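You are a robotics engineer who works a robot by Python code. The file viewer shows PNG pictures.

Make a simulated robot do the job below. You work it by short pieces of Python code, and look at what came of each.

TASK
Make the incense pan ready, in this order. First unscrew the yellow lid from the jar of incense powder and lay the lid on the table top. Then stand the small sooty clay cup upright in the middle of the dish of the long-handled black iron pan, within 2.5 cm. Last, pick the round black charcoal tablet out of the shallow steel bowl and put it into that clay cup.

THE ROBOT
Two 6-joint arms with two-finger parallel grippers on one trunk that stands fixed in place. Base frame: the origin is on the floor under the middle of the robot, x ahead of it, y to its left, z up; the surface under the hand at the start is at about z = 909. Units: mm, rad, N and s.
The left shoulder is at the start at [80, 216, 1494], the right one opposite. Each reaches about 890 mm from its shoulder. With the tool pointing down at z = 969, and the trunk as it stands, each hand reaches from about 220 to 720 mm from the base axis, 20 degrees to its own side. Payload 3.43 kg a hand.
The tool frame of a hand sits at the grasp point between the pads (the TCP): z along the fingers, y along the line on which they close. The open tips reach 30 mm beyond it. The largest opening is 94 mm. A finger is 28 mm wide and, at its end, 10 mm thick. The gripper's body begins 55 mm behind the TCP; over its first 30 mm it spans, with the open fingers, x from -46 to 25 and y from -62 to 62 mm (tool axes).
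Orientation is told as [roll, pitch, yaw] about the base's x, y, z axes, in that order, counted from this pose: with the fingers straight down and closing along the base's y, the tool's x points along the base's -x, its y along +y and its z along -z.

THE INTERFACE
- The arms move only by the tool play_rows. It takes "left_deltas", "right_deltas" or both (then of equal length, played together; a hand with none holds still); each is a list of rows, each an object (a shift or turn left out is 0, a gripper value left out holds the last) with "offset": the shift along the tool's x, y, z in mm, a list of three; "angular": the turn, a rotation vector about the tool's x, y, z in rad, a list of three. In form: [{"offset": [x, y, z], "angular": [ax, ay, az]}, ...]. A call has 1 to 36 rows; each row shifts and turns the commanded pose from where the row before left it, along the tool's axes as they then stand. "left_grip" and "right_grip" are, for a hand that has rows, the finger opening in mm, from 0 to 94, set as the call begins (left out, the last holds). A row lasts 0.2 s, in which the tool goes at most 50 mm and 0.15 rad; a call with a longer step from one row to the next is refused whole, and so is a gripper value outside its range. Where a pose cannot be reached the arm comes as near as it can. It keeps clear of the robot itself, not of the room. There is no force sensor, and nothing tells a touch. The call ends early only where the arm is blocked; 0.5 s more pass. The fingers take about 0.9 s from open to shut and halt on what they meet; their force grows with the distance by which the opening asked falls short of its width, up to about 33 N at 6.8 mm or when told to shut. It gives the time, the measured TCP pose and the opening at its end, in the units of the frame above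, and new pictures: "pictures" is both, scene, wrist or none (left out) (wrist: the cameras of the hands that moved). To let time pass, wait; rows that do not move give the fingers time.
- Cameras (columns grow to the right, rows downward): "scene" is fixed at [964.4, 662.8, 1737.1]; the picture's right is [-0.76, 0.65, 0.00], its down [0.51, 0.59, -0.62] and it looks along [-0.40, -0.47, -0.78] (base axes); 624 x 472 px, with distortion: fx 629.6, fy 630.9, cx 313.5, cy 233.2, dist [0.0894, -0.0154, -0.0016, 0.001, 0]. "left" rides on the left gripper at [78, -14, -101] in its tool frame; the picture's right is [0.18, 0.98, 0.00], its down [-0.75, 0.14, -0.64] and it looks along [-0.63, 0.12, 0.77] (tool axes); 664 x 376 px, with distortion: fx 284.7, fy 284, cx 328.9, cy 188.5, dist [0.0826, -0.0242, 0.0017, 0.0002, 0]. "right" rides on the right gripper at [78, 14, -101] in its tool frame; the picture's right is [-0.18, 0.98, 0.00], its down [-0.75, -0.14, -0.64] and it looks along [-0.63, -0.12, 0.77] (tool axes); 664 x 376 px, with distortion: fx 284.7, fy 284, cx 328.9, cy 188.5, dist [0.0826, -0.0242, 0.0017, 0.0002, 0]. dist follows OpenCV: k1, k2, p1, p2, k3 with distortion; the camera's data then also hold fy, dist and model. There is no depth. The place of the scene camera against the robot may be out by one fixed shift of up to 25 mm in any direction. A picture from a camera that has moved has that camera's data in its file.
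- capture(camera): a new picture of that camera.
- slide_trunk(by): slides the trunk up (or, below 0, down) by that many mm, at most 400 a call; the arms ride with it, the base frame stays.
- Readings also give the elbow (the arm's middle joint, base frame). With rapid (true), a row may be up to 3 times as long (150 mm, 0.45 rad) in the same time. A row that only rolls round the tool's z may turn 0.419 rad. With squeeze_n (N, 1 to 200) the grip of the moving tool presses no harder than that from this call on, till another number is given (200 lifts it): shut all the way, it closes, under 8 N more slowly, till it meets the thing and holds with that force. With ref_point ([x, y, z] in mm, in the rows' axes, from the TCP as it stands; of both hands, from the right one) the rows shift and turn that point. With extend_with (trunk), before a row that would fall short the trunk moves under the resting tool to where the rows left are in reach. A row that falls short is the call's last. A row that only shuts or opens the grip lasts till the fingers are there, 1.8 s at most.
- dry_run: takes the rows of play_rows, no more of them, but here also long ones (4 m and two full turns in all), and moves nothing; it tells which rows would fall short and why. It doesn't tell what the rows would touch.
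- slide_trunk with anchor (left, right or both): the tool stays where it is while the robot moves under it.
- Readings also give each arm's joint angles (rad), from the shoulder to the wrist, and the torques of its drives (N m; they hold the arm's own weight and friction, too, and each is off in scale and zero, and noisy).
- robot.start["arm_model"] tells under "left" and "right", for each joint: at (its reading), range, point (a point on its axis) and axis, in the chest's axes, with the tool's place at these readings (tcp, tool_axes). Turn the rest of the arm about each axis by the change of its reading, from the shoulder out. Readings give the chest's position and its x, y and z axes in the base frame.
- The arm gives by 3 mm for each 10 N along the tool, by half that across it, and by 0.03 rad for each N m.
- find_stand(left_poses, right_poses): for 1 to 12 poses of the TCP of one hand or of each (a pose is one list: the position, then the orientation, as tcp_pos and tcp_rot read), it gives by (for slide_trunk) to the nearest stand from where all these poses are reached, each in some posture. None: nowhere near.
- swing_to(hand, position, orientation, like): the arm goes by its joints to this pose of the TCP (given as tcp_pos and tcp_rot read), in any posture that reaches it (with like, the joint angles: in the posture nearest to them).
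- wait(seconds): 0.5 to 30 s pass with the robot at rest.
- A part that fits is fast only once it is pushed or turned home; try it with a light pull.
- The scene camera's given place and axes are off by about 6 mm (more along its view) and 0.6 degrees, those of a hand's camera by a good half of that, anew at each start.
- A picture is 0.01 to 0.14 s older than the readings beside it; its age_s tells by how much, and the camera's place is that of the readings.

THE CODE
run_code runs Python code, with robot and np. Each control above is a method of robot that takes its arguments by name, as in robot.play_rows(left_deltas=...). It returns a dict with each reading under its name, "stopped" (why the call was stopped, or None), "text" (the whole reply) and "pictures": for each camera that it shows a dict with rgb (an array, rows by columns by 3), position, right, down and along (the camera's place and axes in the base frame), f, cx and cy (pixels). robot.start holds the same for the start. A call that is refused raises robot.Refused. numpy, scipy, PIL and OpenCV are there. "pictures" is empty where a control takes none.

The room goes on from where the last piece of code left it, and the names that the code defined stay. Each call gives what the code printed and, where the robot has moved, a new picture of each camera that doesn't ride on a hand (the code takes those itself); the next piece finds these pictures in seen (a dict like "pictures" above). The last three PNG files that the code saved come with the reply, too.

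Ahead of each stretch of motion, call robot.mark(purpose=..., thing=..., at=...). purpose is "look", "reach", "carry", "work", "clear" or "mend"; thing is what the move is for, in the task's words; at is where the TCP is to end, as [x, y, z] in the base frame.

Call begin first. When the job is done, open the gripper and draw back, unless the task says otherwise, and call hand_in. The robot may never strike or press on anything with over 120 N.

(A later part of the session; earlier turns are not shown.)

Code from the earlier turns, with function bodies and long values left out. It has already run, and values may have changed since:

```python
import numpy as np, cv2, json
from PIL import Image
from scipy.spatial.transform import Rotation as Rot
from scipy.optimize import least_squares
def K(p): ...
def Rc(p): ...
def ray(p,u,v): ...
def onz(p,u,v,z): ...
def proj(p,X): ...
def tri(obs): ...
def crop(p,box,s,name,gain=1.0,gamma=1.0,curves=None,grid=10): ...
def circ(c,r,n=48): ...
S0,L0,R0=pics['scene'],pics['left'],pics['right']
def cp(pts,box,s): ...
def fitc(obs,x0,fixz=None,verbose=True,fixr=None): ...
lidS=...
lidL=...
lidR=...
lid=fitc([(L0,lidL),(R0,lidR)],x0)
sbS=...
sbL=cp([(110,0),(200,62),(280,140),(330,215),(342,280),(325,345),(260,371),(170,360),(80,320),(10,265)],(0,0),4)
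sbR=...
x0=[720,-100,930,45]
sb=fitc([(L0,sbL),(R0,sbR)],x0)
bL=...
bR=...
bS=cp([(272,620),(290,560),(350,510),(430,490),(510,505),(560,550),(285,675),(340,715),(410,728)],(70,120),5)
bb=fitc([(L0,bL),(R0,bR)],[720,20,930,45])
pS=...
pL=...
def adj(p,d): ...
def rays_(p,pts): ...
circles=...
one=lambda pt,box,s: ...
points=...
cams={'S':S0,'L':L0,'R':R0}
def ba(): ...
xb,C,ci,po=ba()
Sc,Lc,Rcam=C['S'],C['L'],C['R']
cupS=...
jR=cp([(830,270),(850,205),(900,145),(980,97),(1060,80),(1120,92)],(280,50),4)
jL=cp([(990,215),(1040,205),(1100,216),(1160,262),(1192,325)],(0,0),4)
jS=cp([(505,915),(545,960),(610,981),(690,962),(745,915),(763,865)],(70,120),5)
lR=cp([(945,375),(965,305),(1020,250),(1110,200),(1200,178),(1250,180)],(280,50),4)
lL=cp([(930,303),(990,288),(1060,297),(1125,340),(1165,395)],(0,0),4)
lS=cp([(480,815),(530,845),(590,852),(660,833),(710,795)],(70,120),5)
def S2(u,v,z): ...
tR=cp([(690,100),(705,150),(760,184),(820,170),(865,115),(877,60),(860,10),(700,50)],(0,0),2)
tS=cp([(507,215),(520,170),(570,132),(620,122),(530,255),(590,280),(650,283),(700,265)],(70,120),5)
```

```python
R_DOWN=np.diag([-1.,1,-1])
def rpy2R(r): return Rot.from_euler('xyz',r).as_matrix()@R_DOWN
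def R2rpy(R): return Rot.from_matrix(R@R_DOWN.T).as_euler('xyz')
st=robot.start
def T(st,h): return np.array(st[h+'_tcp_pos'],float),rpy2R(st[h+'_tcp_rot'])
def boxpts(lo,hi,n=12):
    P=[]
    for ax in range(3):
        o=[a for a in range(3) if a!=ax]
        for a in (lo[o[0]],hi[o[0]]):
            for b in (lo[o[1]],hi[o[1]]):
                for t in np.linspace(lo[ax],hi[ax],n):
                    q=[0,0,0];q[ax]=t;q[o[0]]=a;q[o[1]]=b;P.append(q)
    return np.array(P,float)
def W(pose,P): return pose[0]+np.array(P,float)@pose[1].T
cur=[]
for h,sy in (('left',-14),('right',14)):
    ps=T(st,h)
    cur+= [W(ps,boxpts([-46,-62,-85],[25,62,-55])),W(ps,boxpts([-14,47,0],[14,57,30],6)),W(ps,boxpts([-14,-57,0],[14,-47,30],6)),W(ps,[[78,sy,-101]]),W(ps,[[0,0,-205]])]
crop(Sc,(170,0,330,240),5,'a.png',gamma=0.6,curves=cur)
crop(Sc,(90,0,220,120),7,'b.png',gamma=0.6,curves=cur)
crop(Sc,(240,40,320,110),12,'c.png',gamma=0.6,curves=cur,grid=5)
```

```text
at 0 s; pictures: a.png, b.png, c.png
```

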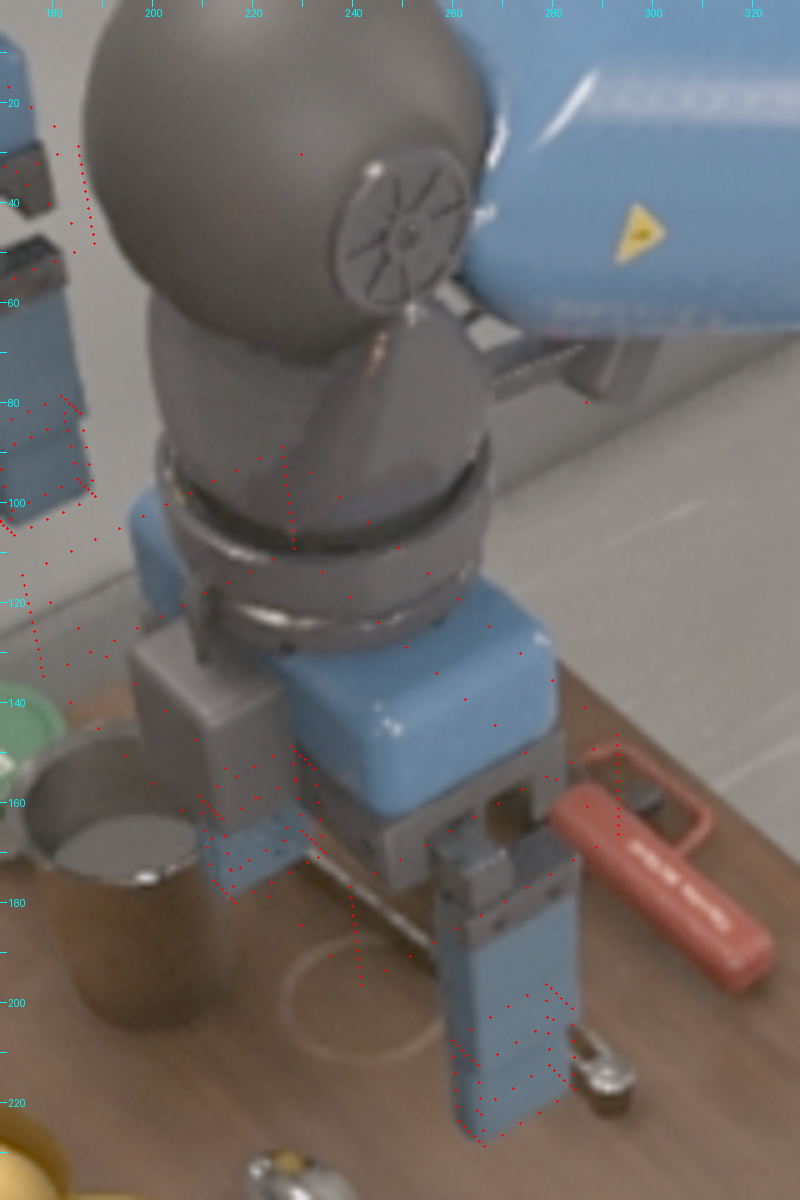

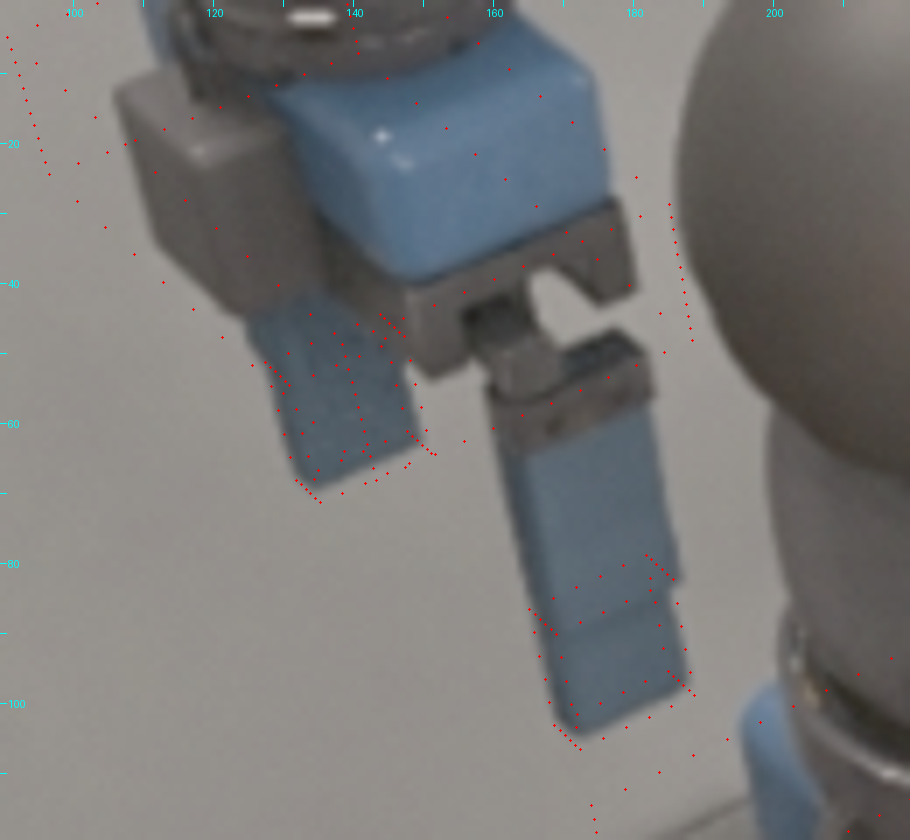

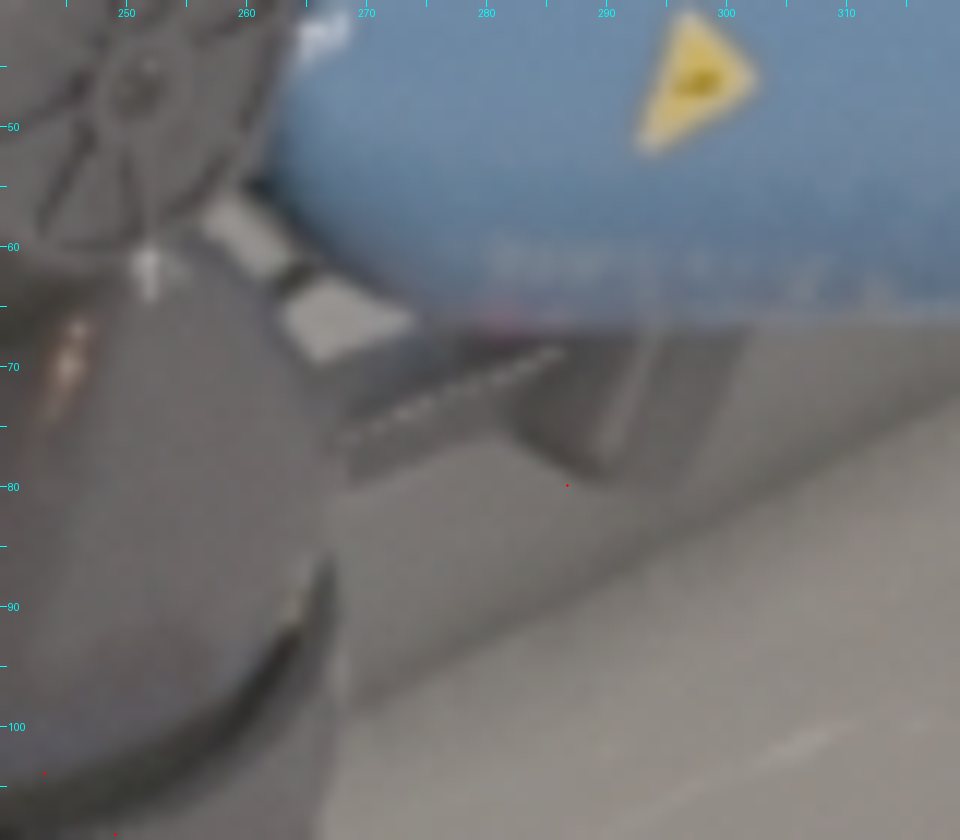

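```python
AM=robot.start['arm_model']
def fk(h,q,zs,full=False):
    m=AM[h]; R=np.eye(3); t=np.zeros(3); pts=[];Rs=[]
    for i in range(7):
        a=np.array(m['axis'][i]);p=np.array(m['point'][i])
        pts.append(R@p+t)
        if np.linalg.norm(a)>0.5:
            Ri=Rot.from_rotvec(a/np.linalg.norm(a)*(q[i]-m['at'][i])).as_matrix()
            t=t+R@(p-Ri@p); R=R@Ri
    o=np.array([1.3,-0.5,zs]); TA=np.array(m['tool_axes']).T
    U,_,Vt=np.linalg.svd(TA);TA=U@Vt
    pos=R@np.array(m['tcp'])+t+o
    if full: return pos,R@TA,np.array(pts)+o
    return pos,R@TA
IDX=[0,1,3,4,5,6]
def ik(h,pos,R,zs,q0):
    rg=np.array(AM[h]['range'])[IDX].copy(); rg[2,0]=0.23
    def mk(x): q=np.zeros(7);q[IDX]=x;return q
    def res(x):
        p,Rr=fk(h,mk(x),zs); return np.r_[p-pos,300*Rot.from_matrix(Rr@R.T).as_rotvec()]
    s=least_squares(res,np.clip(np.array(q0)[IDX],rg[:,0]+1e-4,rg[:,1]-1e-4),bounds=(rg[:,0],rg[:,1]))
    return mk(s.x),np.linalg.norm(s.fun)
def Rdown(yaw,tilt=0,az=0):
    # yaw deg about z; then fingers leaned by tilt deg toward azimuth az
    a=np.radians(az); ax=np.array([np.sin(a),-np.cos(a),0])
    return Rot.from_rotvec(ax*np.radians(tilt)).as_matrix()@Rot.from_euler('z',yaw,degrees=True).as_matrix()@R_DOWN
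def Rhold(psi,phi):
    s,f=np.radians(psi),np.radians(phi)
    z=np.array([np.cos(s)*np.cos(f),np.sin(s)*np.cos(f),-np.sin(f)]); x=np.array([np.cos(s)*np.sin(f),np.sin(s)*np.sin(f),np.cos(f)])
    return np.array([x,np.cross(z,x),z]).T
JAR=np.array([751,150.])
qL0=np.array(st['left_joint angles']);qR0=np.array(st['right_joint angles'])
for zs in (1250,1275,1300):
    print(zs,'L',*[np.round(v,2) for v in ik('left',np.r_[JAR,1009],Rdown(0),zs,qL0)])
    for psi in (15,20,25):
      for s7 in (2.8,-2.8):
        Rh=Rhold(psi,15);p=np.r_[JAR,952]-15*Rh[:,2]
        q,e=ik('right',p,Rh,zs,[-.5,.6,0,1,0,-.4,s7])
        if e<1: print('   R',psi,np.round(q,2),np.round(fk('right',q,zs,True)[2][3]))
Rh=Rhold(22,15);ph=np.r_[JAR,952]-15*Rh[:,2]
print(robot.find_stand(left_poses=[[751,150,1009,0,0,0],[751,150,1050,0,0,0],[745,285,940,0,0,0]],right_poses=[list(ph)+list(R2rpy(Rh))]))
print(robot.find_stand(left_poses=[[751,150,1009,0,0,0]]))
print(robot.find_stand(left_poses=[[757,-104,940]+list(R2rpy(Rdown(-25,25,-25)))]))
print('door',tri([(Sc,158,427),(Lc,610,135)]))
```

```text
1250 L [-0.1   1.26  0.    0.56  0.   -1.81  0.1 ] 0.0
   R 15 [-0.59  0.62  0.    1.16 -0.61 -0.58 -2.53] [281. -82. 977.]
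   R 20 [-0.56  0.61  0.    1.19 -0.41 -0.53 -2.73] [282. -91. 973.]
   R 25 [-0.52  0.6   0.    1.21 -0.18 -0.5  -2.96] [284. -99. 971.]
1275 L [-0.1   1.24  0.    0.52  0.   -1.76  0.1 ] 0.0
   R 15 [-0.59  0.62  0.    1.09 -0.68 -0.52 -2.44] [ 280.  -83. 1001.]
   R 20 [-0.56  0.6   0.    1.13 -0.46 -0.46 -2.67] [280. -92. 997.]
   R 25 [-0.52  0.59  0.    1.14 -0.21 -0.43 -2.93] [ 282. -100.  995.]
1300 L [-0.1   1.23  0.    0.47  0.   -1.69  0.1 ] 0.0
   R 15 [-0.59  0.62  0.    1.01 -0.78 -0.46 -2.33] [ 280.  -83. 1026.]
   R 20 [-0.56  0.6   0.    1.05 -0.55 -0.4  -2.58] [ 280.  -92. 1022.]
   R 25 [-0.52  0.59  0.    1.06 -0.25 -0.36 -2.89] [ 282. -100. 1020.]
{'stopped': None, 'text': 'by: None', 'by': None, 'pictures': {}}
{'stopped': None, 'text': 'by: None', 'by': None, 'pictures': {}}
{'stopped': None, 'text': 'by: None', 'by': None, 'pictures': {}}
door (array([ 798.89455697,  404.40733251, 1072.08510632]), [array([109.1, -43.8]), array([-121.3,   99.7])])
at 0 s; pictures: scene
```

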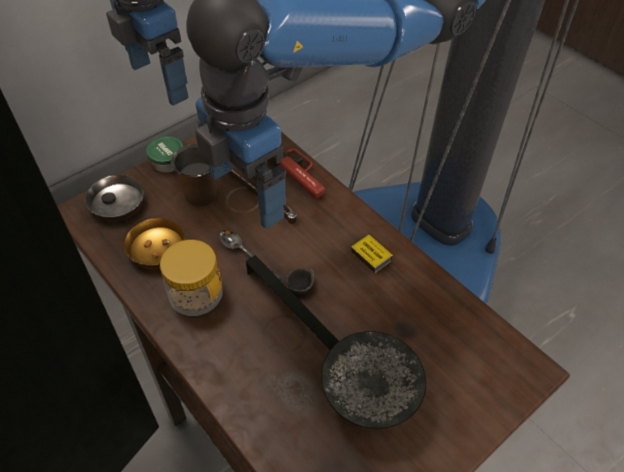

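```python
def row(p0,R0,p1,R1):
    return {'offset':[float(v) for v in R0.T@(p1-p0)],'angular':[float(v) for v in Rot.from_matrix(R0.T@R1).as_rotvec()]}
def rows_from(poses): return [row(*poses[i],*poses[i+1]) for i in range(len(poses)-1)]
pl,Rl=T(st,'left')
for zs in (1250,1275,1300):
    tgt=np.r_[JAR,1009+1494.3-zs]
    r=robot.dry_run(left_deltas=rows_from([(pl,Rl),(tgt,Rdown(0))]))
    print(zs,r['text'])
for x in (700,720,730,740,745):
    print(x,robot.find_stand(left_poses=[[x,150,1009,0,0,0]])['text'])
print(robot.find_stand(right_poses=[list(ph)+list(R2rpy(Rh))])['text'])
for t in (20,25,30,35,40): print(t,robot.find_stand(left_poses=[[757,-104,940]+list(R2rpy(Rdown(-25,t,-25)))])['text'])
```

```text
1250 every row is in reach
1275 every row is in reach
1300 every row is in reach
700 by: -200.0
720 by: -200.0
730 by: None
740 by: None
745 by: None
by: -500.0
20 by: None
25 by: None
30 by: None
35 by: -500.0
40 by: -500.0
at 0 s; pictures: scene
```

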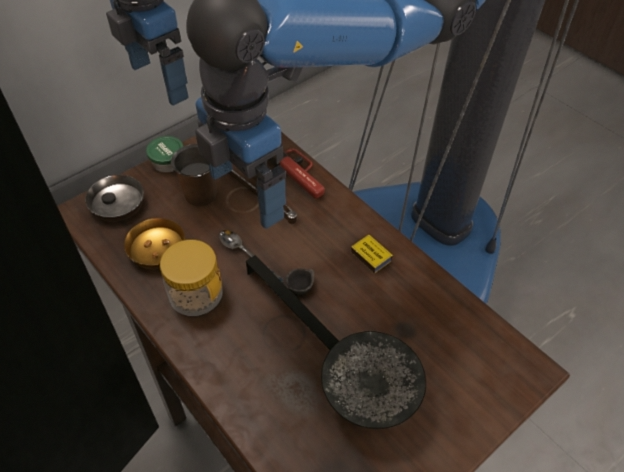

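```python
for zs,x in ((1275,755),(1275,760),(1275,765),(1290,757)):
    r=robot.dry_run(left_deltas=rows_from([(pl,Rl),(np.array([x,150,1009+1494.3-zs]),Rdown(0))])); print(zs,x,r['text'])
from scipy.spatial import cKDTree
def boxsurf(lo,hi,d=4):
    ax=[np.linspace(lo[i],hi[i],max(2,int(np.ceil((hi[i]-lo[i])/d))+1)) for i in range(3)]
    G=np.stack(np.meshgrid(*ax,indexing='ij'),-1).reshape(-1,3)
    m=np.any(np.isclose(G,lo)|np.isclose(G,hi),axis=1); return G[m]
def cyl(c,r,z0,z1,d=4,top=True,r0=None):
    P=[];r0=r if r0 is None else r0
    for z in np.linspace(z0,z1,max(2,int((z1-z0)/d)+1)):
        rr=r0+(r-r0)*(z-z0)/(z1-z0); P.append(circ([c[0],c[1],z],rr,int(6.3*rr/d)+4))
    if top:
        for rr in np.arange(0,r,d): P.append(circ([c[0],c[1],z1],rr,int(6.3*rr/d)+1))
    return np.vstack(P)
def sph(c,r,n=500):
    i=np.arange(n)+.5;ph=np.arccos(1-2*i/n);th=np.pi*(1+5**.5)*i
    return np.array(c)+r*np.c_[np.cos(th)*np.sin(ph),np.sin(th)*np.sin(ph),np.cos(ph)]
def handparts(h,op):
    sy=14 if h=='right' else -14; o=op/2
    return {'fing':np.vstack([boxsurf([-14,o,5],[14,o+10,30],3),boxsurf([-14,-o-10,5],[14,-o,30],3),boxsurf([-15,o,-62],[15,o+15,5]),boxsurf([-15,-o-15,-62],[15,-o,5])]),
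     'body':np.vstack([boxsurf([-25,-55,-112],[25,55,-55]),boxsurf([-46,-16,-112],[-25,16,-66])]),
     'cam':np.vstack([boxsurf([66,sy-23,-130],[104,sy+23,-90]),boxsurf([30,sy-12,-130],[66,sy+12,-115])]),
     'wrist':np.vstack([cyl([0,0],38,-190,-112,5,False),sph([0,0,-205],41)])}
def forearm(h,pose,zs,q0):
    q,e=ik(h,pose[0],pose[1],zs,q0); pts=fk(h,q,zs,True)[2]
    return np.vstack([sph(pts[3]+(pts[5]-pts[3])*t,50-8*t,150) for t in np.linspace(0,.85,12)]),q,e
OB={'tumbler':cyl([630,-17],39,909,993,r0=30),'green':cyl([636,-111],33,909,958),'brass':cyl([750,38],48.5,909,930,top=False,r0=40),'steel':cyl([751,-88],48,909,930,top=False,r0=40),
 'handle':np.vstack([boxsurf([649,170,935],[669,270,946]),boxsurf([649,270,940],[671,375,953])]),'spoon':boxsurf([630,75,909],[665,168,920]),'pan':cyl([658,443],69,909,964),'tongs':boxsurf([525,-30,909],[555,135,924]),'lighter':boxsurf([440,10,909],[485,125,928]),
 'table':boxsurf([425,-150,900],[840,600,909],6),'jar':cyl(JAR,41,909,994)}
TR={k:cKDTree(v) for k,v in OB.items()}
def clear(parts,lim=30,skip=()):
    out={}
    for k,P in parts.items():
        for o,t in TR.items():
            if o in skip: continue
            d=t.query(P,distance_upper_bound=lim)[0].min()
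            if d<lim: out[k+'-'+o]=round(float(d),1)
    return out
def wparts(h,pose,op): return {k:W(pose,v) for k,v in handparts(h,op).items()}
def between(A,B,lim=40):
    out={}
    for k,P in A.items():
        t=cKDTree(P)
        for o,Q in B.items():
            d=t.query(Q,distance_upper_bound=lim)[0].min()
            if d<lim: out[k+'-'+o]=round(float(d),1)
    return out
for psi,phi,zc,e in [(22,15,952,15),(20,15,950,18),(20,12,954,18),(20,18,948,18),(24,14,951,18)]:
    Rh=Rhold(psi,phi);ph=np.r_[JAR,zc]-e*Rh[:,2]
    A=wparts('right',(ph,Rh),82); A['fore'],q,er=forearm('right',(ph,Rh),1280,[-.5,.6,0,1,-.4,-.4,-2.7])
    print((psi,phi,zc,e),np.round(q,2),clear(A))
    mn={}
    for yaw in range(0,360,15):
        for k,v in between(A,wparts('left',(np.r_[JAR,1010],Rdown(yaw)),82)).items(): mn[k]=min(mn.get(k,99),v)
    print('   hands',mn)
```

```text
1275 755 every row is in reach
1275 760 left hand would fall short: row 1 (row 1: the arm is stretched; short by 3.0 mm and 0.0 rad; the last pose is in reach with the trunk moved by -50.0 mm; with extend_with the robot looks for a place from which the rows are in reach)
1275 765 left hand would fall short: row 1 (row 1: the arm is stretched; short by 11.0 mm and 0.0 rad; no clear posture reaches the last pose from here; it does with the tool turned by [0.367, -0.367, 0.0] rad about the base axes; with extend_with the robot looks for a place from which the rows are in reach)
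1290 757 every row is in reach
(22, 15, 952, 15) [-0.54  0.59  0.    1.12 -0.38 -0.43 -2.75] {'fing-brass': 12.5, 'fing-handle': 7.8, 'fing-table': 25.6, 'fing-jar': 0.3, 'body-brass': 18.4, 'body-handle': 1.0, 'body-spoon': 8.7, 'body-table': 19.5, 'body-jar': 20.2, 'wrist-spoon': 28.3}
   hands {'fing-fing': 3.8, 'body-fing': 8.8, 'cam-body': 14.1, 'cam-cam': 10.4, 'cam-fing': 18.5}
(20, 15, 950, 18) [-0.56  0.59  0.    1.12 -0.48 -0.45 -2.65] {'fing-brass': 10.4, 'fing-handle': 6.5, 'fing-table': 24.4, 'fing-jar': 0.3, 'body-brass': 20.4, 'body-handle': 0.7, 'body-spoon': 7.3, 'body-table': 18.3, 'body-jar': 23.1, 'wrist-spoon': 27.6}
   hands {'fing-fing': 5.2, 'body-fing': 11.4, 'cam-body': 17.2, 'cam-cam': 12.4, 'cam-fing': 20.7}
(20, 12, 954, 18) [-0.56  0.58  0.    1.12 -0.56 -0.4  -2.57] {'fing-brass': 13.4, 'fing-handle': 7.0, 'fing-table': 28.8, 'fing-jar': 0.2, 'body-brass': 20.3, 'body-handle': 0.6, 'body-spoon': 6.5, 'body-table': 17.5, 'body-jar': 25.2, 'wrist-spoon': 24.5, 'fore-lighter': 26.5}
   hands {'fing-fing': 3.8, 'body-fing': 13.5, 'cam-cam': 16.0, 'cam-body': 23.7, 'cam-fing': 27.0}
(20, 18, 948, 18) [-0.56  0.6   0.    1.13 -0.41 -0.52 -2.72] {'fing-brass': 9.3, 'fing-handle': 7.9, 'fing-table': 22.0, 'fing-jar': 0.3, 'body-brass': 22.0, 'body-handle': 1.8, 'body-spoon': 10.2, 'body-table': 21.2, 'body-jar': 20.7}
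   hands {'fing-fing': 5.2, 'body-fing': 9.0, 'cam-fing': 14.8, 'cam-body': 10.3, 'cam-cam': 7.4}
(24, 14, 951, 18) [-0.53  0.58  0.    1.14 -0.28 -0.4  -2.85] {'fing-brass': 11.5, 'fing-handle': 5.9, 'fing-table': 25.5, 'fing-jar': 0.2, 'body-brass': 16.3, 'body-handle': 2.4, 'body-spoon': 6.9, 'body-table': 17.7, 'body-jar': 23.9, 'wrist-tumbler': 26.4, 'wrist-spoon': 25.7, 'fore-lighter': 29.7}
   hands {'fing-fing': 5.1, 'body-fing': 12.3, 'cam-body': 19.4, 'cam-cam': 14.0, 'cam-fing': 22.8}
at 0 s; pictures: scene
```

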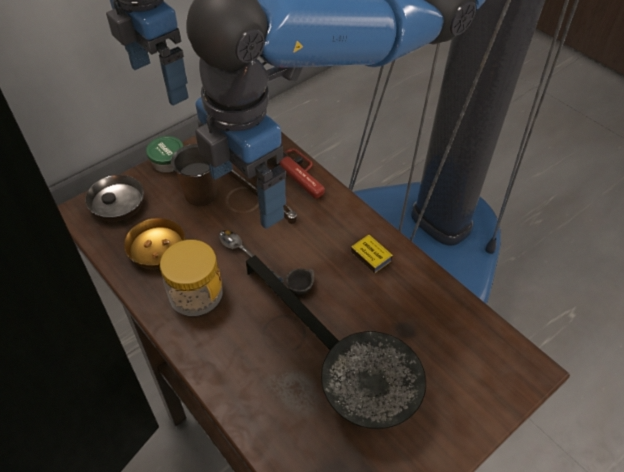

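```python
def totool(p,pose):
    q=dict(p); q['position']=pose[1].T@(np.array(p['position'])-pose[0])
    q['right'],q['down'],q['along']=Rc(p)@pose[1]; return q
def onpl(p,u,v,ax,val):
    d=ray(p,u,v);o=np.array(p['position'],float);return np.round(o+d*(val-o[ax])/d[ax],1)
Lt=totool(Lc,T(st,'left')); St=totool(Sc,T(st,'left')); Rt=totool(Rcam,T(st,'right'))
print(Lt['position'],Rt['position'])
h2=lambda u,v:(u/2-.25,v/2-.25)
print('rail front',onpl(Lt,*h2(262,462),2,-55),onpl(Lt,*h2(1075,555),2,-55))
for x in (20,22,24): print('rail',x,onpl(Lt,*h2(262,462),0,x),onpl(Lt,*h2(1075,555),0,x),onpl(Lt,*h2(135,645),0,x),onpl(Lt,*h2(1185,730),0,x))
for n,(u,v) in {'tip in':(858,279),'tip out':(885,281),'step1':(926,346),'step2':(950,354),'base out':(1068,522),'carr':(1130,595),'Ltip in':(466,211),'Ltip out':(425,205),'Lstep1':(385,260),'Lstep2':(348,263),'Lbase':(213,418),'Lcarr':(138,490)}.items():
    print(n,onpl(Lt,*h2(u,v),0,14))
print('scene rail',[onpl(St,*one(q,(170,0),5),1,50) for q in [(396,890),(385,820),(560,732),(575,800)]])
print('grey box',[onpl(St,*one(q,(170,0),5),0,-46) for q in [(130,655),(205,725),(225,850),(150,780)]])
crop(L0,(180,80,520,280),4,'a.png',gamma=0.6)
crop(R0,(540,0,664,50),8,'b.png',gamma=0.5)
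```

```text
[ 76.46486069 -15.32418875 -99.62925422] [  76.7012853    14.7737742  -101.59359073]
rail front [ 19.7 -49.7 -55. ] [ 20.   50.9 -55. ]
rail 20 [ 20.  -49.5 -55.3] [ 20.   50.9 -55. ] [ 20.  -49.1 -75.3] [ 20.   50.3 -75.2]
rail 22 [ 22.  -48.3 -56.8] [ 22.   48.6 -56.6] [ 22.  -47.9 -76.1] [ 22.   47.9 -76.1]
rail 24 [ 24.  -47.1 -58.4] [ 24.   46.2 -58.1] [ 24.  -46.7 -77. ] [ 24.   45.6 -76.9]
tip in [14.  47.1 25.9]
tip out [14.  54.6 27.1]
step1 [14.  55.  -0.1]
step2 [14.  59.6 -1.8]
base out [ 14.   60.6 -44.2]
carr [ 14.   62.5 -55.8]
Ltip in [ 14.  -48.1  26.4]
Ltip out [ 14.  -56.8  25.7]
Lstep1 [ 14.  -56.6   0.1]
Lstep2 [ 14.  -61.9  -3. ]
Lbase [ 14.  -61.9 -44.3]
Lcarr [ 14.  -62.9 -56.1]
scene rail [array([-27.4,  50. , -62.2]), array([-28.4,  50. , -84.2]), array([ 18.7,  50. , -81.1]), array([ 22.2,  50. , -58.3])]
grey box [array([-46. , -17.3, -93. ]), array([-46. ,  11.1, -93.3]), array([-46. ,  11.1, -55.8]), array([-46. , -18.5, -54.7])]
at 0 s; pictures: a.png, b.png
```

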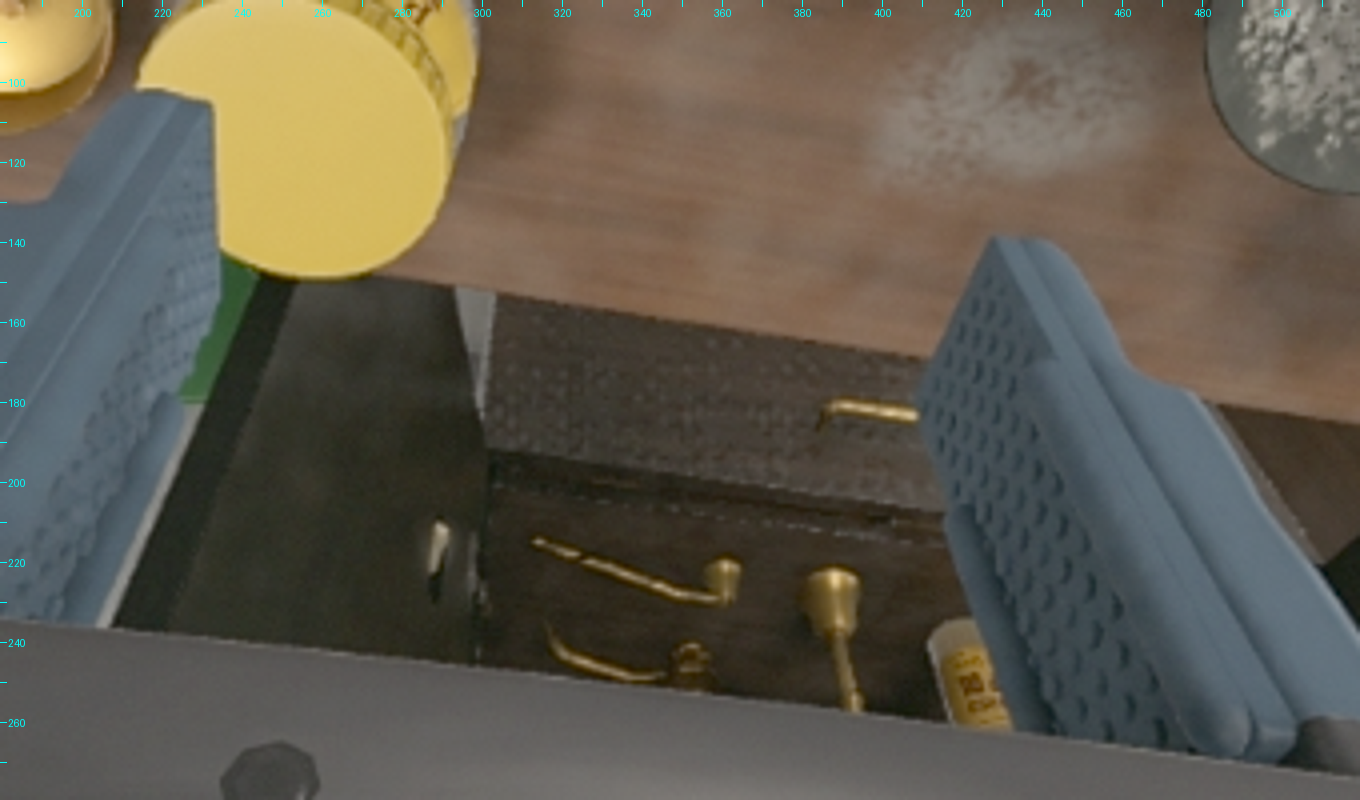

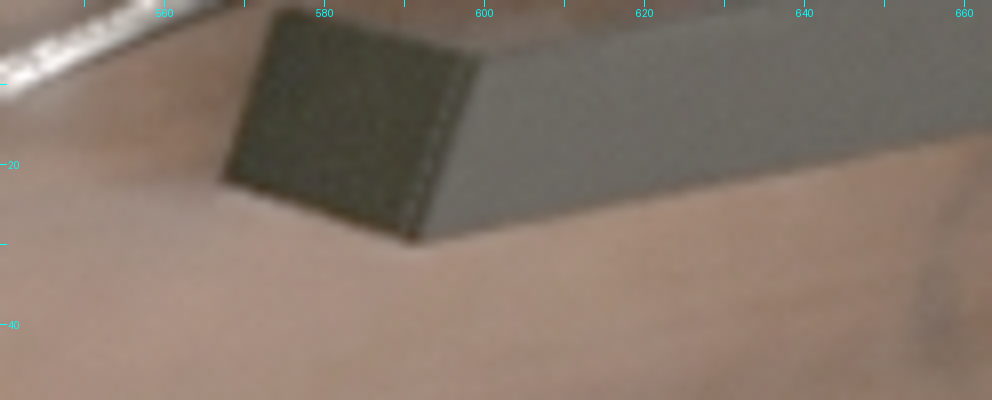

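```python
print(onz(Rcam,*one((482,55),(540,0),8),941.4),onz(Rcam,*one((420,243),(540,0),8),941.4),onz(Rcam,*one((220,181),(540,0),8),909))
def handparts(h,op):
    sy=14 if h=='right' else -14; o=op/2
    return {'fing':np.vstack([boxsurf([-14,o,0],[14,o+10,30],2),boxsurf([-14,-o-10,0],[14,-o,30],2),boxsurf([-14,o,-56],[14,o+15,0],2),boxsurf([-14,-o-15,-56],[14,-o,0],2)]),
     'body':np.vstack([boxsurf([-20,-50,-75],[20,50,-55],2),boxsurf([-24,-51,-108],[24,51,-75],3),boxsurf([-46,-16,-95],[-20,16,-55],3)]),
     'cam':np.vstack([boxsurf([66,sy-23,-130],[102,sy+23,-92]),boxsurf([30,sy-12,-130],[66,sy+12,-115])]),
     'wrist':np.vstack([cyl([0,0],38,-190,-108,5,False),sph([0,0,-205],41)])}
OB['handle']=np.vstack([boxsurf([649,170,935],[669,200,943],2),boxsurf([649,200,935],[669,270,947],2),boxsurf([649,270,940],[671,375,953])]);TR['handle']=cKDTree(OB['handle'])
Lring={}
hp=handparts('left',82)
ring=np.vstack([np.c_[np.hypot(v[:,0],v[:,1]),1010-v[:,2]] for v in hp.values()]); rt=cKDTree(ring)
for psi in (24,28,32,36,40):
  for phi,zc,e in [(15,949,20),(18,947,20),(20,945,20),(22,943,20)]:
    Rh=Rhold(psi,phi);ph=np.r_[JAR,zc]-e*Rh[:,2]
    A=wparts('right',(ph,Rh),82)
    best=min([forearm('right',(ph,Rh),1285,[-.5,.6,0,1,0,-.4,s]) for s in (2.8,-2.8)],key=lambda a:a[2]); A['fore']=best[0]
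    hh={k:round(rt.query(np.c_[np.hypot(P[:,0]-JAR[0],P[:,1]-JAR[1]),P[:,2]])[0].min(),1) for k,P in A.items() if k in('fing','body','cam')}
    print((psi,phi,zc,e),np.round(best[1][4:],2),round(best[2],1),clear(A,14,('jar',)),{k:float(v) for k,v in hh.items()})
```

```text
[649.75005985 170.80823306 941.4       ] [668.54705823 171.55753288 941.4       ] [667.45721363 168.8595412  909.        ]
(24, 15, 949, 20) [-0.28 -0.41 -2.86] 0.0 {'fing-brass': 11.2, 'fing-handle': 8.5, 'body-handle': 8.5, 'body-spoon': 4.7} {'fing': 7.0, 'body': 14.4, 'cam': 17.8}
(24, 18, 947, 20) [-0.23 -0.48 -2.9 ] 0.0 {'fing-brass': 10.4, 'fing-handle': 9.7, 'body-handle': 10.1, 'body-spoon': 6.6} {'fing': 6.7, 'body': 12.3, 'cam': 11.9}
(24, 20, 945, 20) [-0.21 -0.53 -2.92] 0.0 {'fing-brass': 9.3, 'fing-handle': 9.9, 'body-handle': 10.6, 'body-spoon': 7.5} {'fing': 7.0, 'body': 10.8, 'cam': 9.8}
(24, 22, 943, 20) [-0.19 -0.57 -2.94] 0.0 {'fing-brass': 8.2, 'fing-handle': 10.2, 'body-handle': 11.1, 'body-spoon': 8.4} {'fing': 7.2, 'body': 9.2, 'cam': 8.2}
(28, 15, 949, 20) [-0.14 -0.39 -3.  ] 7.8 {'fing-brass': 11.4, 'fing-handle': 8.1, 'body-handle': 13.7, 'body-spoon': 5.3} {'fing': 7.0, 'body': 14.4, 'cam': 17.8}
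(28, 18, 947, 20) [-0.13 -0.47 -3.  ] 9.8 {'fing-brass': 10.6, 'fing-handle': 9.2, 'body-spoon': 7.2} {'fing': 6.7, 'body': 12.3, 'cam': 11.9}
(28, 20, 945, 20) [-0.13 -0.51 -3.  ] 11.1 {'fing-brass': 9.5, 'fing-handle': 9.3, 'body-spoon': 8.0} {'fing': 7.0, 'body': 10.8, 'cam': 9.8}
(28, 22, 943, 20) [-0.13 -0.55 -3.  ] 12.2 {'fing-brass': 8.4, 'fing-handle': 9.5, 'body-spoon': 8.9} {'fing': 7.2, 'body': 9.2, 'cam': 8.2}
(32, 15, 949, 20) [ 0.2  -0.41  2.94] 0.0 {'fing-brass': 11.9, 'fing-handle': 8.3, 'body-spoon': 5.9, 'wrist-tumbler': 1.9} {'fing': 7.0, 'body': 14.4, 'cam': 17.8}
(32, 18, 947, 20) [ 0.17 -0.48  2.97] 0.0 {'fing-brass': 11.1, 'fing-handle': 9.2, 'body-spoon': 7.8, 'wrist-tumbler': 3.8} {'fing': 6.7, 'body': 12.3, 'cam': 11.9}
(32, 20, 945, 20) [ 0.15 -0.52  2.98] 0.0 {'fing-brass': 10.0, 'fing-handle': 9.2, 'body-spoon': 8.6, 'wrist-tumbler': 5.2} {'fing': 7.0, 'body': 10.8, 'cam': 9.8}
(32, 22, 943, 20) [ 0.14 -0.57  2.99] 0.0 {'fing-brass': 8.9, 'fing-handle': 9.2, 'body-spoon': 9.3, 'wrist-tumbler': 7.2} {'fing': 7.2, 'body': 9.2, 'cam': 8.2}
(36, 15, 949, 20) [ 0.42 -0.43  2.71] 0.0 {'fing-brass': 12.3, 'fing-handle': 10.3, 'body-spoon': 6.6, 'wrist-tumbler': 0.6} {'fing': 7.0, 'body': 14.4, 'cam': 17.8}
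(36, 18, 947, 20) [ 0.36 -0.5   2.77] 0.0 {'fing-brass': 11.7, 'fing-handle': 10.7, 'body-spoon': 8.7, 'wrist-tumbler': 0.6} {'fing': 6.7, 'body': 12.3, 'cam': 11.9}
(36, 20, 945, 20) [ 0.33 -0.54  2.8 ] 0.0 {'fing-brass': 10.6, 'fing-handle': 10.7, 'body-spoon': 9.7, 'wrist-tumbler': 0.4} {'fing': 7.0, 'body': 10.8, 'cam': 9.8}
(36, 22, 943, 20) [ 0.3  -0.58  2.82] 0.0 {'fing-brass': 9.6, 'fing-handle': 10.6, 'body-spoon': 10.4, 'wrist-tumbler': 0.6} {'fing': 7.2, 'body': 9.2, 'cam': 8.2}
(40, 15, 949, 20) [ 0.62 -0.47  2.51] 0.0 {'fing-brass': 13.0, 'fing-handle': 12.9, 'body-spoon': 7.5, 'wrist-tumbler': 0.6, 'fore-tumbler': 9.9} {'fing': 7.0, 'body': 14.4, 'cam': 17.8}
(40, 18, 947, 20) [ 0.53 -0.53  2.59] 0.0 {'fing-brass': 12.5, 'fing-handle': 13.1, 'body-spoon': 9.9, 'wrist-tumbler': 0.8, 'fore-tumbler': 11.2} {'fing': 6.7, 'body': 12.3, 'cam': 11.9}
(40, 20, 945, 20) [ 0.49 -0.57  2.63] 0.0 {'fing-brass': 11.5, 'fing-handle': 13.0, 'body-spoon': 10.9, 'wrist-tumbler': 0.9, 'fore-tumbler': 12.2} {'fing': 7.0, 'body': 10.8, 'cam': 9.8}
(40, 22, 943, 20) [ 0.45 -0.61  2.66] 0.0 {'fing-brass': 10.5, 'fing-handle': 12.9, 'body-spoon': 11.8, 'wrist-tumbler': 1.0, 'fore-tumbler': 11.7} {'fing': 7.2, 'body': 9.2, 'cam': 8.2}
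at 0 s; pictures: none, as the robot has not moved
```

```python
for z in (0,100,200): print(z,np.round(onz(Sc,158,427,z)),np.round(onz(Sc,122,470,z)),np.round(onz(Lc,610,135,z)),np.round(onz(Lc,515,220,z)))
print('door edge rays',[np.round(onz(Sc,0,90,z)) for z in (900,1000,1100,1200)])
def ease(n): 
    t=np.linspace(0,1,n+1); v=np.minimum(1,np.minimum(t[1:]-.5/n,1-t[1:]+.5/n)/min(.5,2.5/n)); s=np.r_[0,np.cumsum(v)]; return s/s[-1]
def jpath(h,pA,pB,qA,qB,zs,n):
    # joint-like path with exact end poses
    out=[];fA=fk(h,qA,zs);fB=fk(h,qB,zs)
    for s in ease(n):
        p,R=fk(h,qA+(qB-qA)*s,zs)
        p=p+(1-s)*(pA[0]-fA[0])+s*(pB[0]-fB[0])
        rv=(1-s)*Rot.from_matrix(pA[1]@fA[1].T).as_rotvec()+s*Rot.from_matrix(pB[1]@fB[1].T).as_rotvec()
        out.append((p,Rot.from_rotvec(rv).as_matrix()@R))
    return out
def lin(pA,pB,n,e=True):
    rv=Rot.from_matrix(pB[1]@pA[1].T).as_rotvec()
    return [(pA[0]+(pB[0]-pA[0])*s,Rot.from_rotvec(rv*s).as_matrix()@pA[1]) for s in (ease(n) if e else np.linspace(0,1,n+1))]
def mx(rows): return round(max(np.linalg.norm(r['offset']) for r in rows),1),round(max(np.linalg.norm(r['angular']) for r in rows),3)
ZS=1285; DZ=np.array([0,0,1494.3-ZS])
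Rh=Rhold(24,18);ph=np.r_[JAR,947]-20*Rh[:,2]
preR=(ph-45*Rh[:,2]+[0,0,22]+DZ,Rh)
YAW0=-165
preL=(np.r_[JAR,1050]+DZ,Rdown(YAW0))
qRb,e=ik('right',*preR,1494.3,[-.5,.6,0,1,0,-.4,-2.8]);qLb,e2=ik('left',*preL,1494.3,[0,1.2,0,.5,0,-1.7,-2.8])
print(np.round(qRb,2),e,np.round(qLb,2),e2)
n=28
PR=jpath('right',T(st,'right'),preR,qR0,qRb,1494.3,n)
ss=ease(n);PL=[(pl+(preL[0]-pl)*s,Rdown(YAW0*s)) for s in ss];PL[0]=(pl,Rl)
rr,rl=rows_from(PR),rows_from(PL);print(mx(rr),mx(rl))
for i in range(0,n+1,2):
    print(i,np.round(PR[i][0]),clear(wparts('right',PR[i],94),60),between(wparts('right',PR[i],94),wparts('left',PL[i],94),50))
print(robot.dry_run(left_deltas=rl,right_deltas=rr)['text'])
# final hold + turn, shifted into the present trunk height
fr=[PR[0],PR[10],PR[20],preR,(ph+DZ,Rh)]+[(ph+DZ,Rh)]*11
fl=[PL[0],PL[10],PL[20],preL,(np.r_[JAR,1011]+DZ,Rdown(YAW0))]+[(np.r_[JAR,1011]+DZ,Rdown(YAW0+29.5*k)) for k in range(1,12)]
print(robot.dry_run(left_deltas=rows_from(fl),right_deltas=rows_from(fr))['text'])
```

```text
0 [ 837. -119.    0.] [969. -80.   0.] [1071. 1667.    0.] [1689. 1583.    0.]
100 [845. -73. 100.] [969. -37. 100.] [1034. 1551.  100.] [1604. 1474.  100.]
200 [852. -28. 200.] [969.   7. 200.] [ 998. 1436.  200.] [1518. 1366.  200.]
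door edge rays [array([ 775., -502.,  900.]), array([ 798., -361., 1000.]), array([ 821., -220., 1100.]), array([ 844.,  -79., 1200.])]
[-0.54  0.47  0.    1.45 -0.19 -0.67 -2.96] 1.535821152457076e-12 [-0.1   1.26  0.    0.56  0.   -1.82 -2.78] 4.26671149303631e-13
(np.float64(10.2), np.float64(0.145)) (np.float64(5.1), np.float64(0.112))
0 [ 636.  -69. 1147.] {} {}
2 [ 641.  -63. 1144.] {} {}
4 [ 653.  -49. 1138.] {} {}
6 [ 664.  -35. 1134.] {} {}
8 [ 675.  -21. 1132.] {} {}
10 [ 684.   -6. 1133.] {} {}
12 [ 692.   10. 1135.] {} {}
14 [ 698.   25. 1139.] {} {}
16 [ 703.   41. 1144.] {} {}
18 [ 706.   56. 1152.] {} {}
20 [ 707.   72. 1160.] {} {'fing-fing': 30.5}
22 [ 706.   88. 1170.] {} {'fing-fing': 35.8}
24 [ 703.  104. 1181.] {} {'fing-fing': 32.3}
26 [ 697.  119. 1193.] {} {'fing-fing': 28.7}
28 [ 695.  125. 1198.] {} {'fing-fing': 27.5}
every row is in reach
every row is in reach
at 0 s; pictures: scene
```

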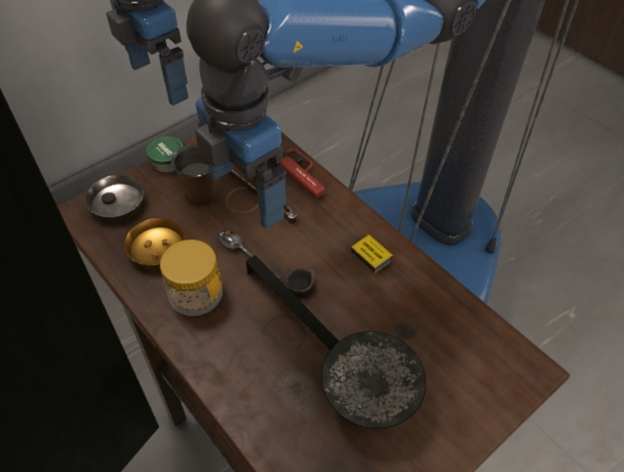

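```python
def az(p,u,v): d=ray(p,u,v); return d[:2]/np.linalg.norm(d[:2])
for uv in [(243,150),(208,235),(254,150),(222,236),(298,200),(299,240)]:
    a=az(Lc,*uv);b=az(Sc,80,260)
    t=np.linalg.solve(np.c_[a,-b],(Sc['position']-Lc['position'])[:2]); print(uv,np.round(a,3),np.round(Lc['position'][:2]+a*t[0]))
print(az(Sc,158,427),az(Sc,0,90))
print([ (uv,np.round(az(Lc,*uv),3)) for uv in [(610,135),(664,168)]])
crop(R0,(400,150,664,376),4,'a.png',gamma=0.5)
crop(S0,(0,60,250,472),2,'b.png',gamma=0.4,grid=20)
```

```text
(243, 150) [ 0.949 -0.315] [877. 111.]
(208, 235) [ 0.951 -0.309] [877. 113.]
(254, 150) [ 0.965 -0.261] [879. 127.]
(222, 236) [ 0.965 -0.26 ] [879. 128.]
(298, 200) [1.    0.028] [892. 209.]
(299, 240) [0.999 0.053] [894. 217.]
[-0.16223339 -0.98675241] [-0.16166778 -0.98684524]
[((610, 135), array([0.303, 0.953])), ((664, 168), array([0.299, 0.954]))]
at 0 s; pictures: a.png, b.png
```

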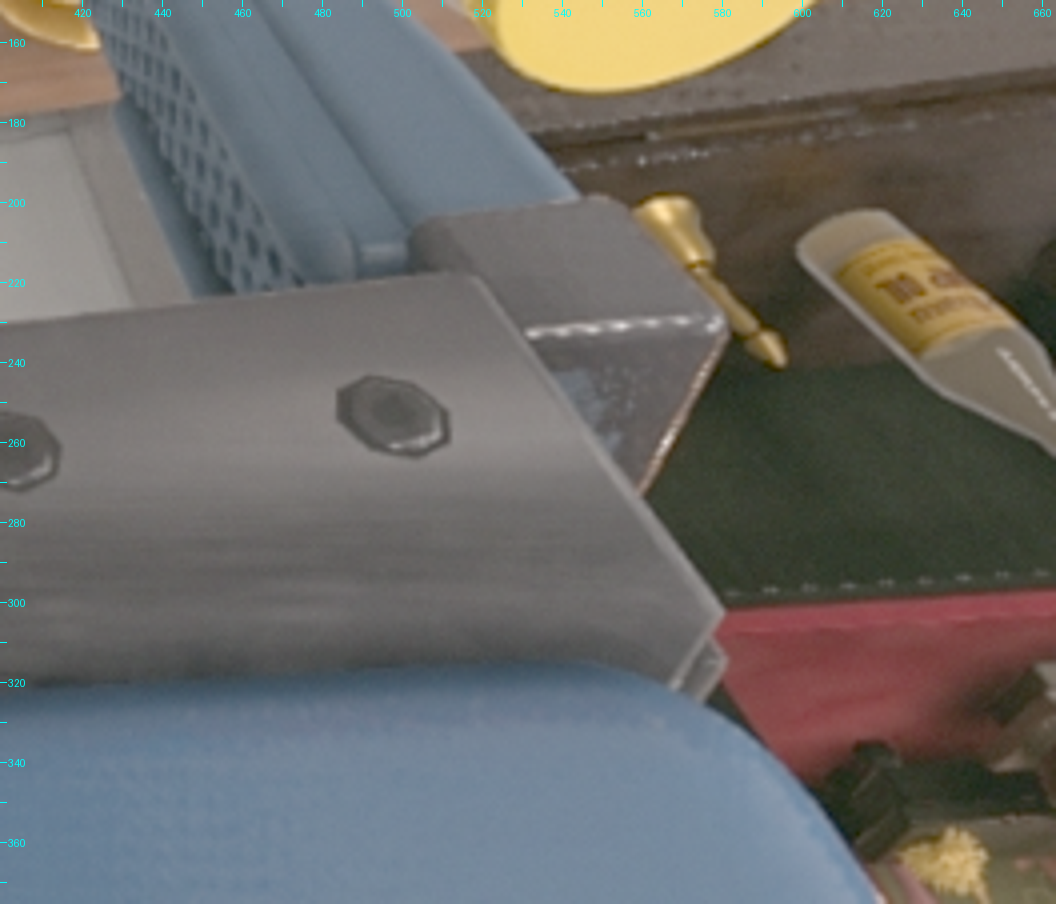

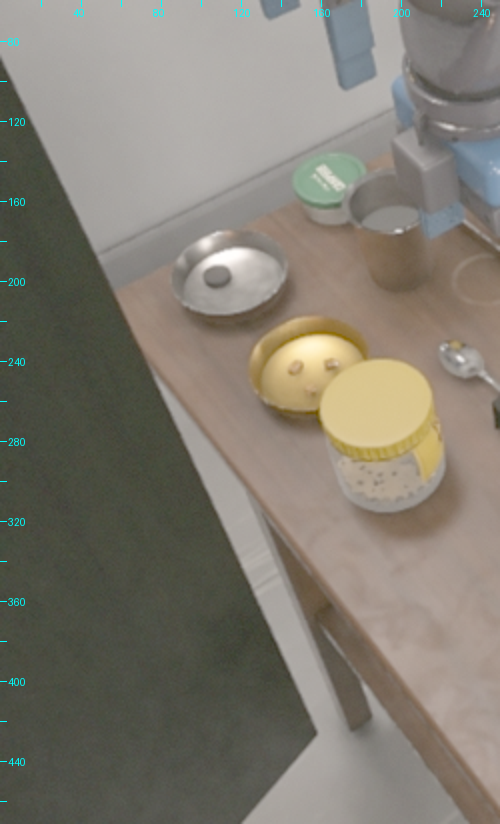

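```python
print(np.round(proj(Rcam,[[877,128,z] for z in (700,900,1000,1100)])))
OB['door']=boxsurf([875,108,600],[1100,132,1500],6);TR['door']=cKDTree(OB['door'])
print([clear(wparts('left',PL[i],94),60) for i in (20,24,28)])
def show(r):
    for k in ('stopped','t','left_tcp_pos','left_tcp_rot','left_opening','left_joint angles','left_joint torques','right_tcp_pos','right_tcp_rot','right_opening','right_joint angles','right_joint torques','chest position'):
        if k in r: print(k,r[k])
robot.mark(purpose='reach',thing='jar of incense powder and its yellow lid',at=[751,150,1011])
r=robot.play_rows(left_deltas=rl,right_deltas=rr,pictures='both');show(r)
cmd={'left':PL[-1],'right':PR[-1]}
r1=r;P1=r['pictures']
print(preL[0],R2rpy(preL[1]),preR[0],R2rpy(preR[1]))
def save(p,name,s=2,gamma=0.8):
    a=(p['rgb']/255.)**gamma; im=Image.fromarray((a*255).astype(np.uint8)); im.resize((im.width*s,im.height*s),Image.BICUBIC).save(name)
save(P1['left'],'a.png');save(P1['right'],'b.png')
```

```text
[[444. 122.]
 [484. 182.]
 [518. 232.]
 [573. 310.]]
[{}, {}, {'cam-door': 42.6}]
stopped None
t 6.1
left_tcp_pos [752.5, 148.6, 1260.4]
left_tcp_rot [-0.004, 0.0, -2.879]
left_opening 94.1
left_joint angles [-0.099, 1.283, 0.0, 0.525, -0.002, -1.812, -2.78]
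left_joint torques [-1.13, 25.61, 2.03, 6.87, -0.12, 0.01, 0.27]
right_tcp_pos [694.2, 125.6, 1199.1]
right_tcp_rot [0.014, 1.258, -2.705]
right_opening 94.0
right_joint angles [-0.541, 0.469, 0.0, 1.452, -0.185, -0.674, -2.964]
right_joint torques [-1.66, 10.88, 0.12, 8.86, 0.26, 1.16, -0.34]
chest position [1.2, -0.6, 1494.3]
[ 751.   150.  1259.3] [ 0.          0.         -2.87979327] [ 694.52583157  124.85608024 1198.38610463] [ 0.          1.25663706 -2.72271363]
at 6 s; pictures: scene, a.png, b.png
```

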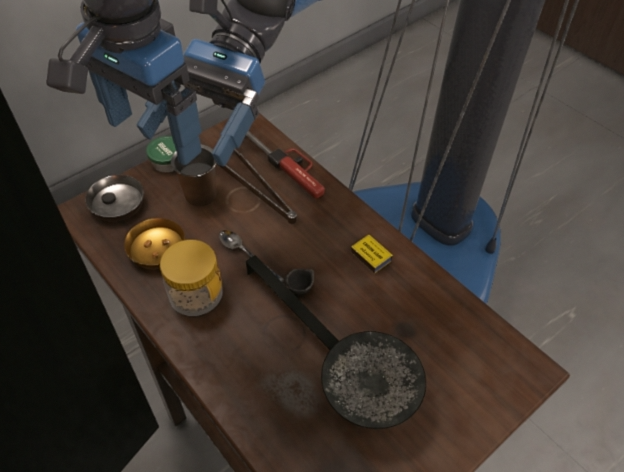

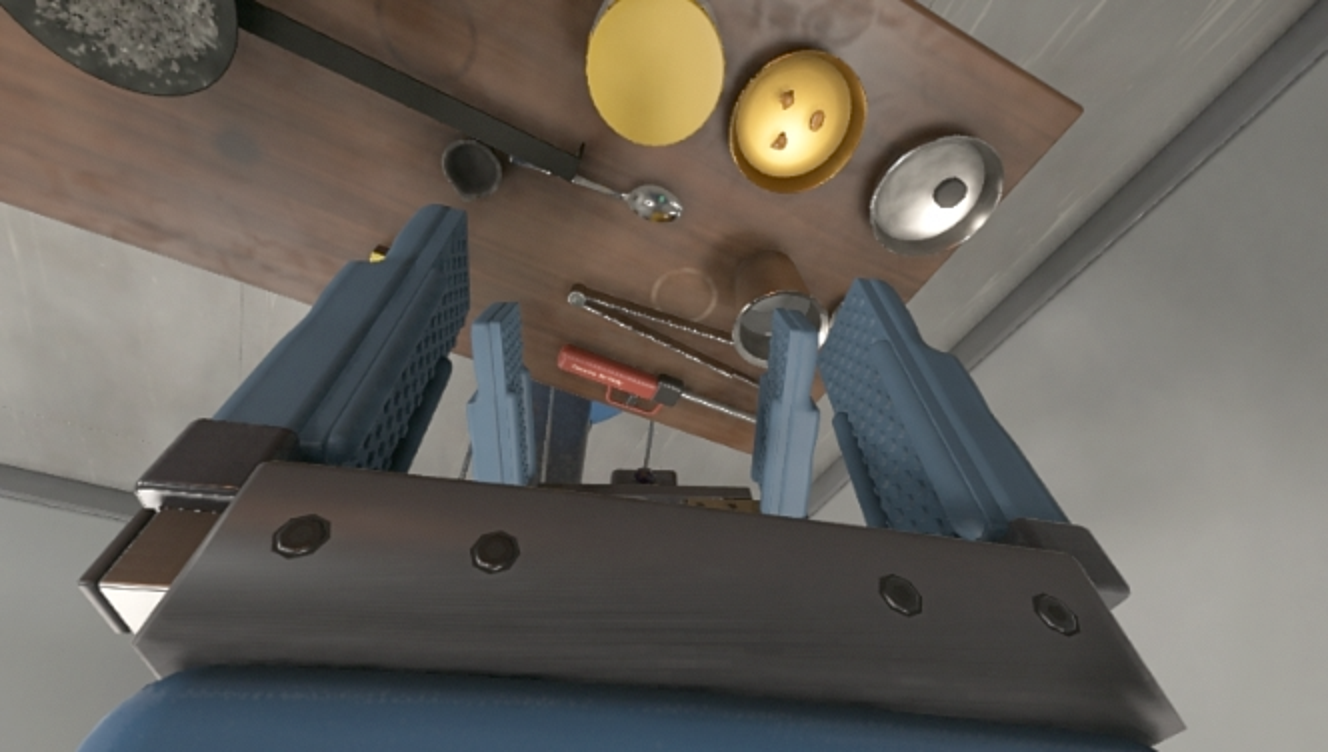

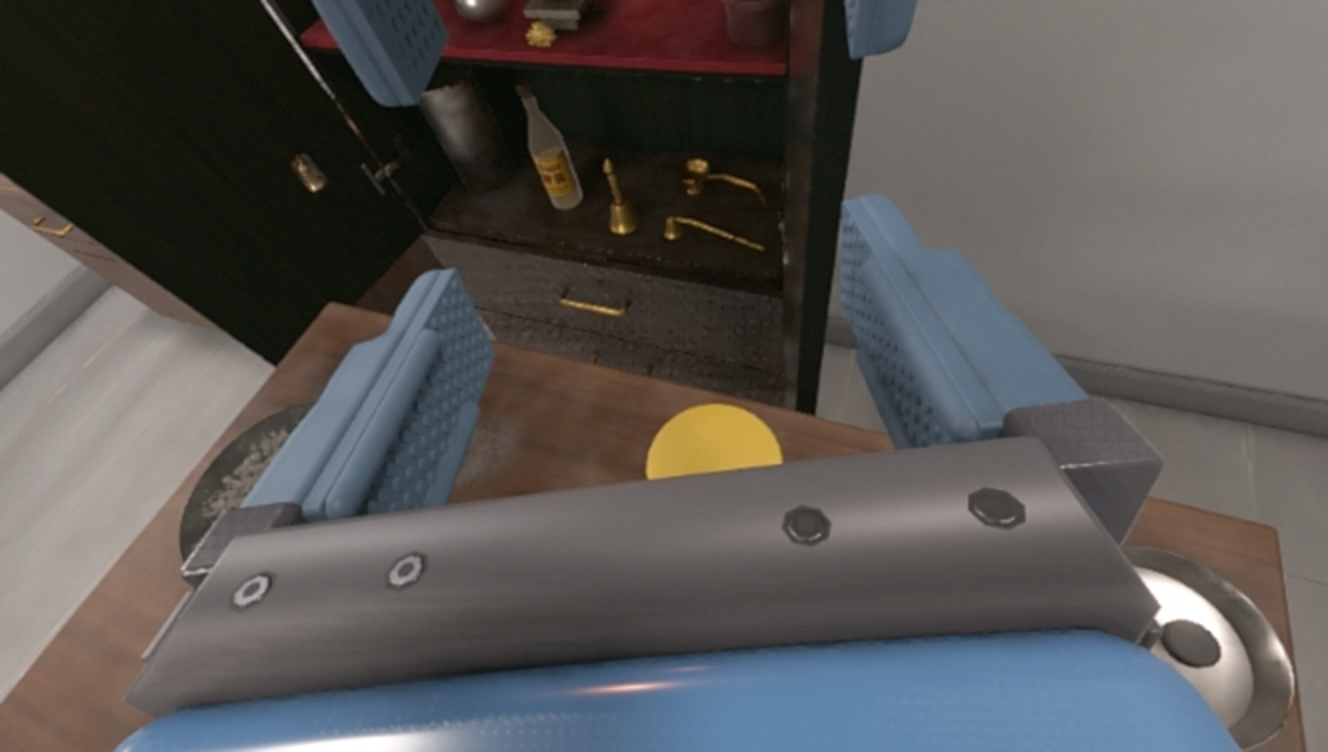

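```python
L1,R1,S1=P1['left'],P1['right'],P1['scene']
S1c=adj(S1,xb[:6])
cur=[circ(ci['lid'][:3],ci['lid'][3]),circ(ci['sb'][:3],ci['sb'][3]),circ(ci['bb'][:3],ci['bb'][3]),circ(ci['pan'][:3],ci['pan'][3]),circ([620.7,245,930],21.5,24),circ([756.9,-104.5,917],11,16)]
crop(L1,(205,40,355,125),9,'a.png',gamma=0.6,curves=cur)
crop(L1,(280,0,550,135),5,'b.png',gamma=0.8,curves=cur)
psl=T(r1,'left');psr=T(r1,'right')
crop(S1c,(30,0,290,180),5,'c.png',gamma=0.6,curves=[W(psl,boxpts([66,-37,-130],[102,9,-92])),W(psl,[[78,-14,-101]]),W(psr,boxpts([66,-9,-130],[102,37,-92]))])
```

```text
at 6 s; pictures: a.png, b.png, c.png
```

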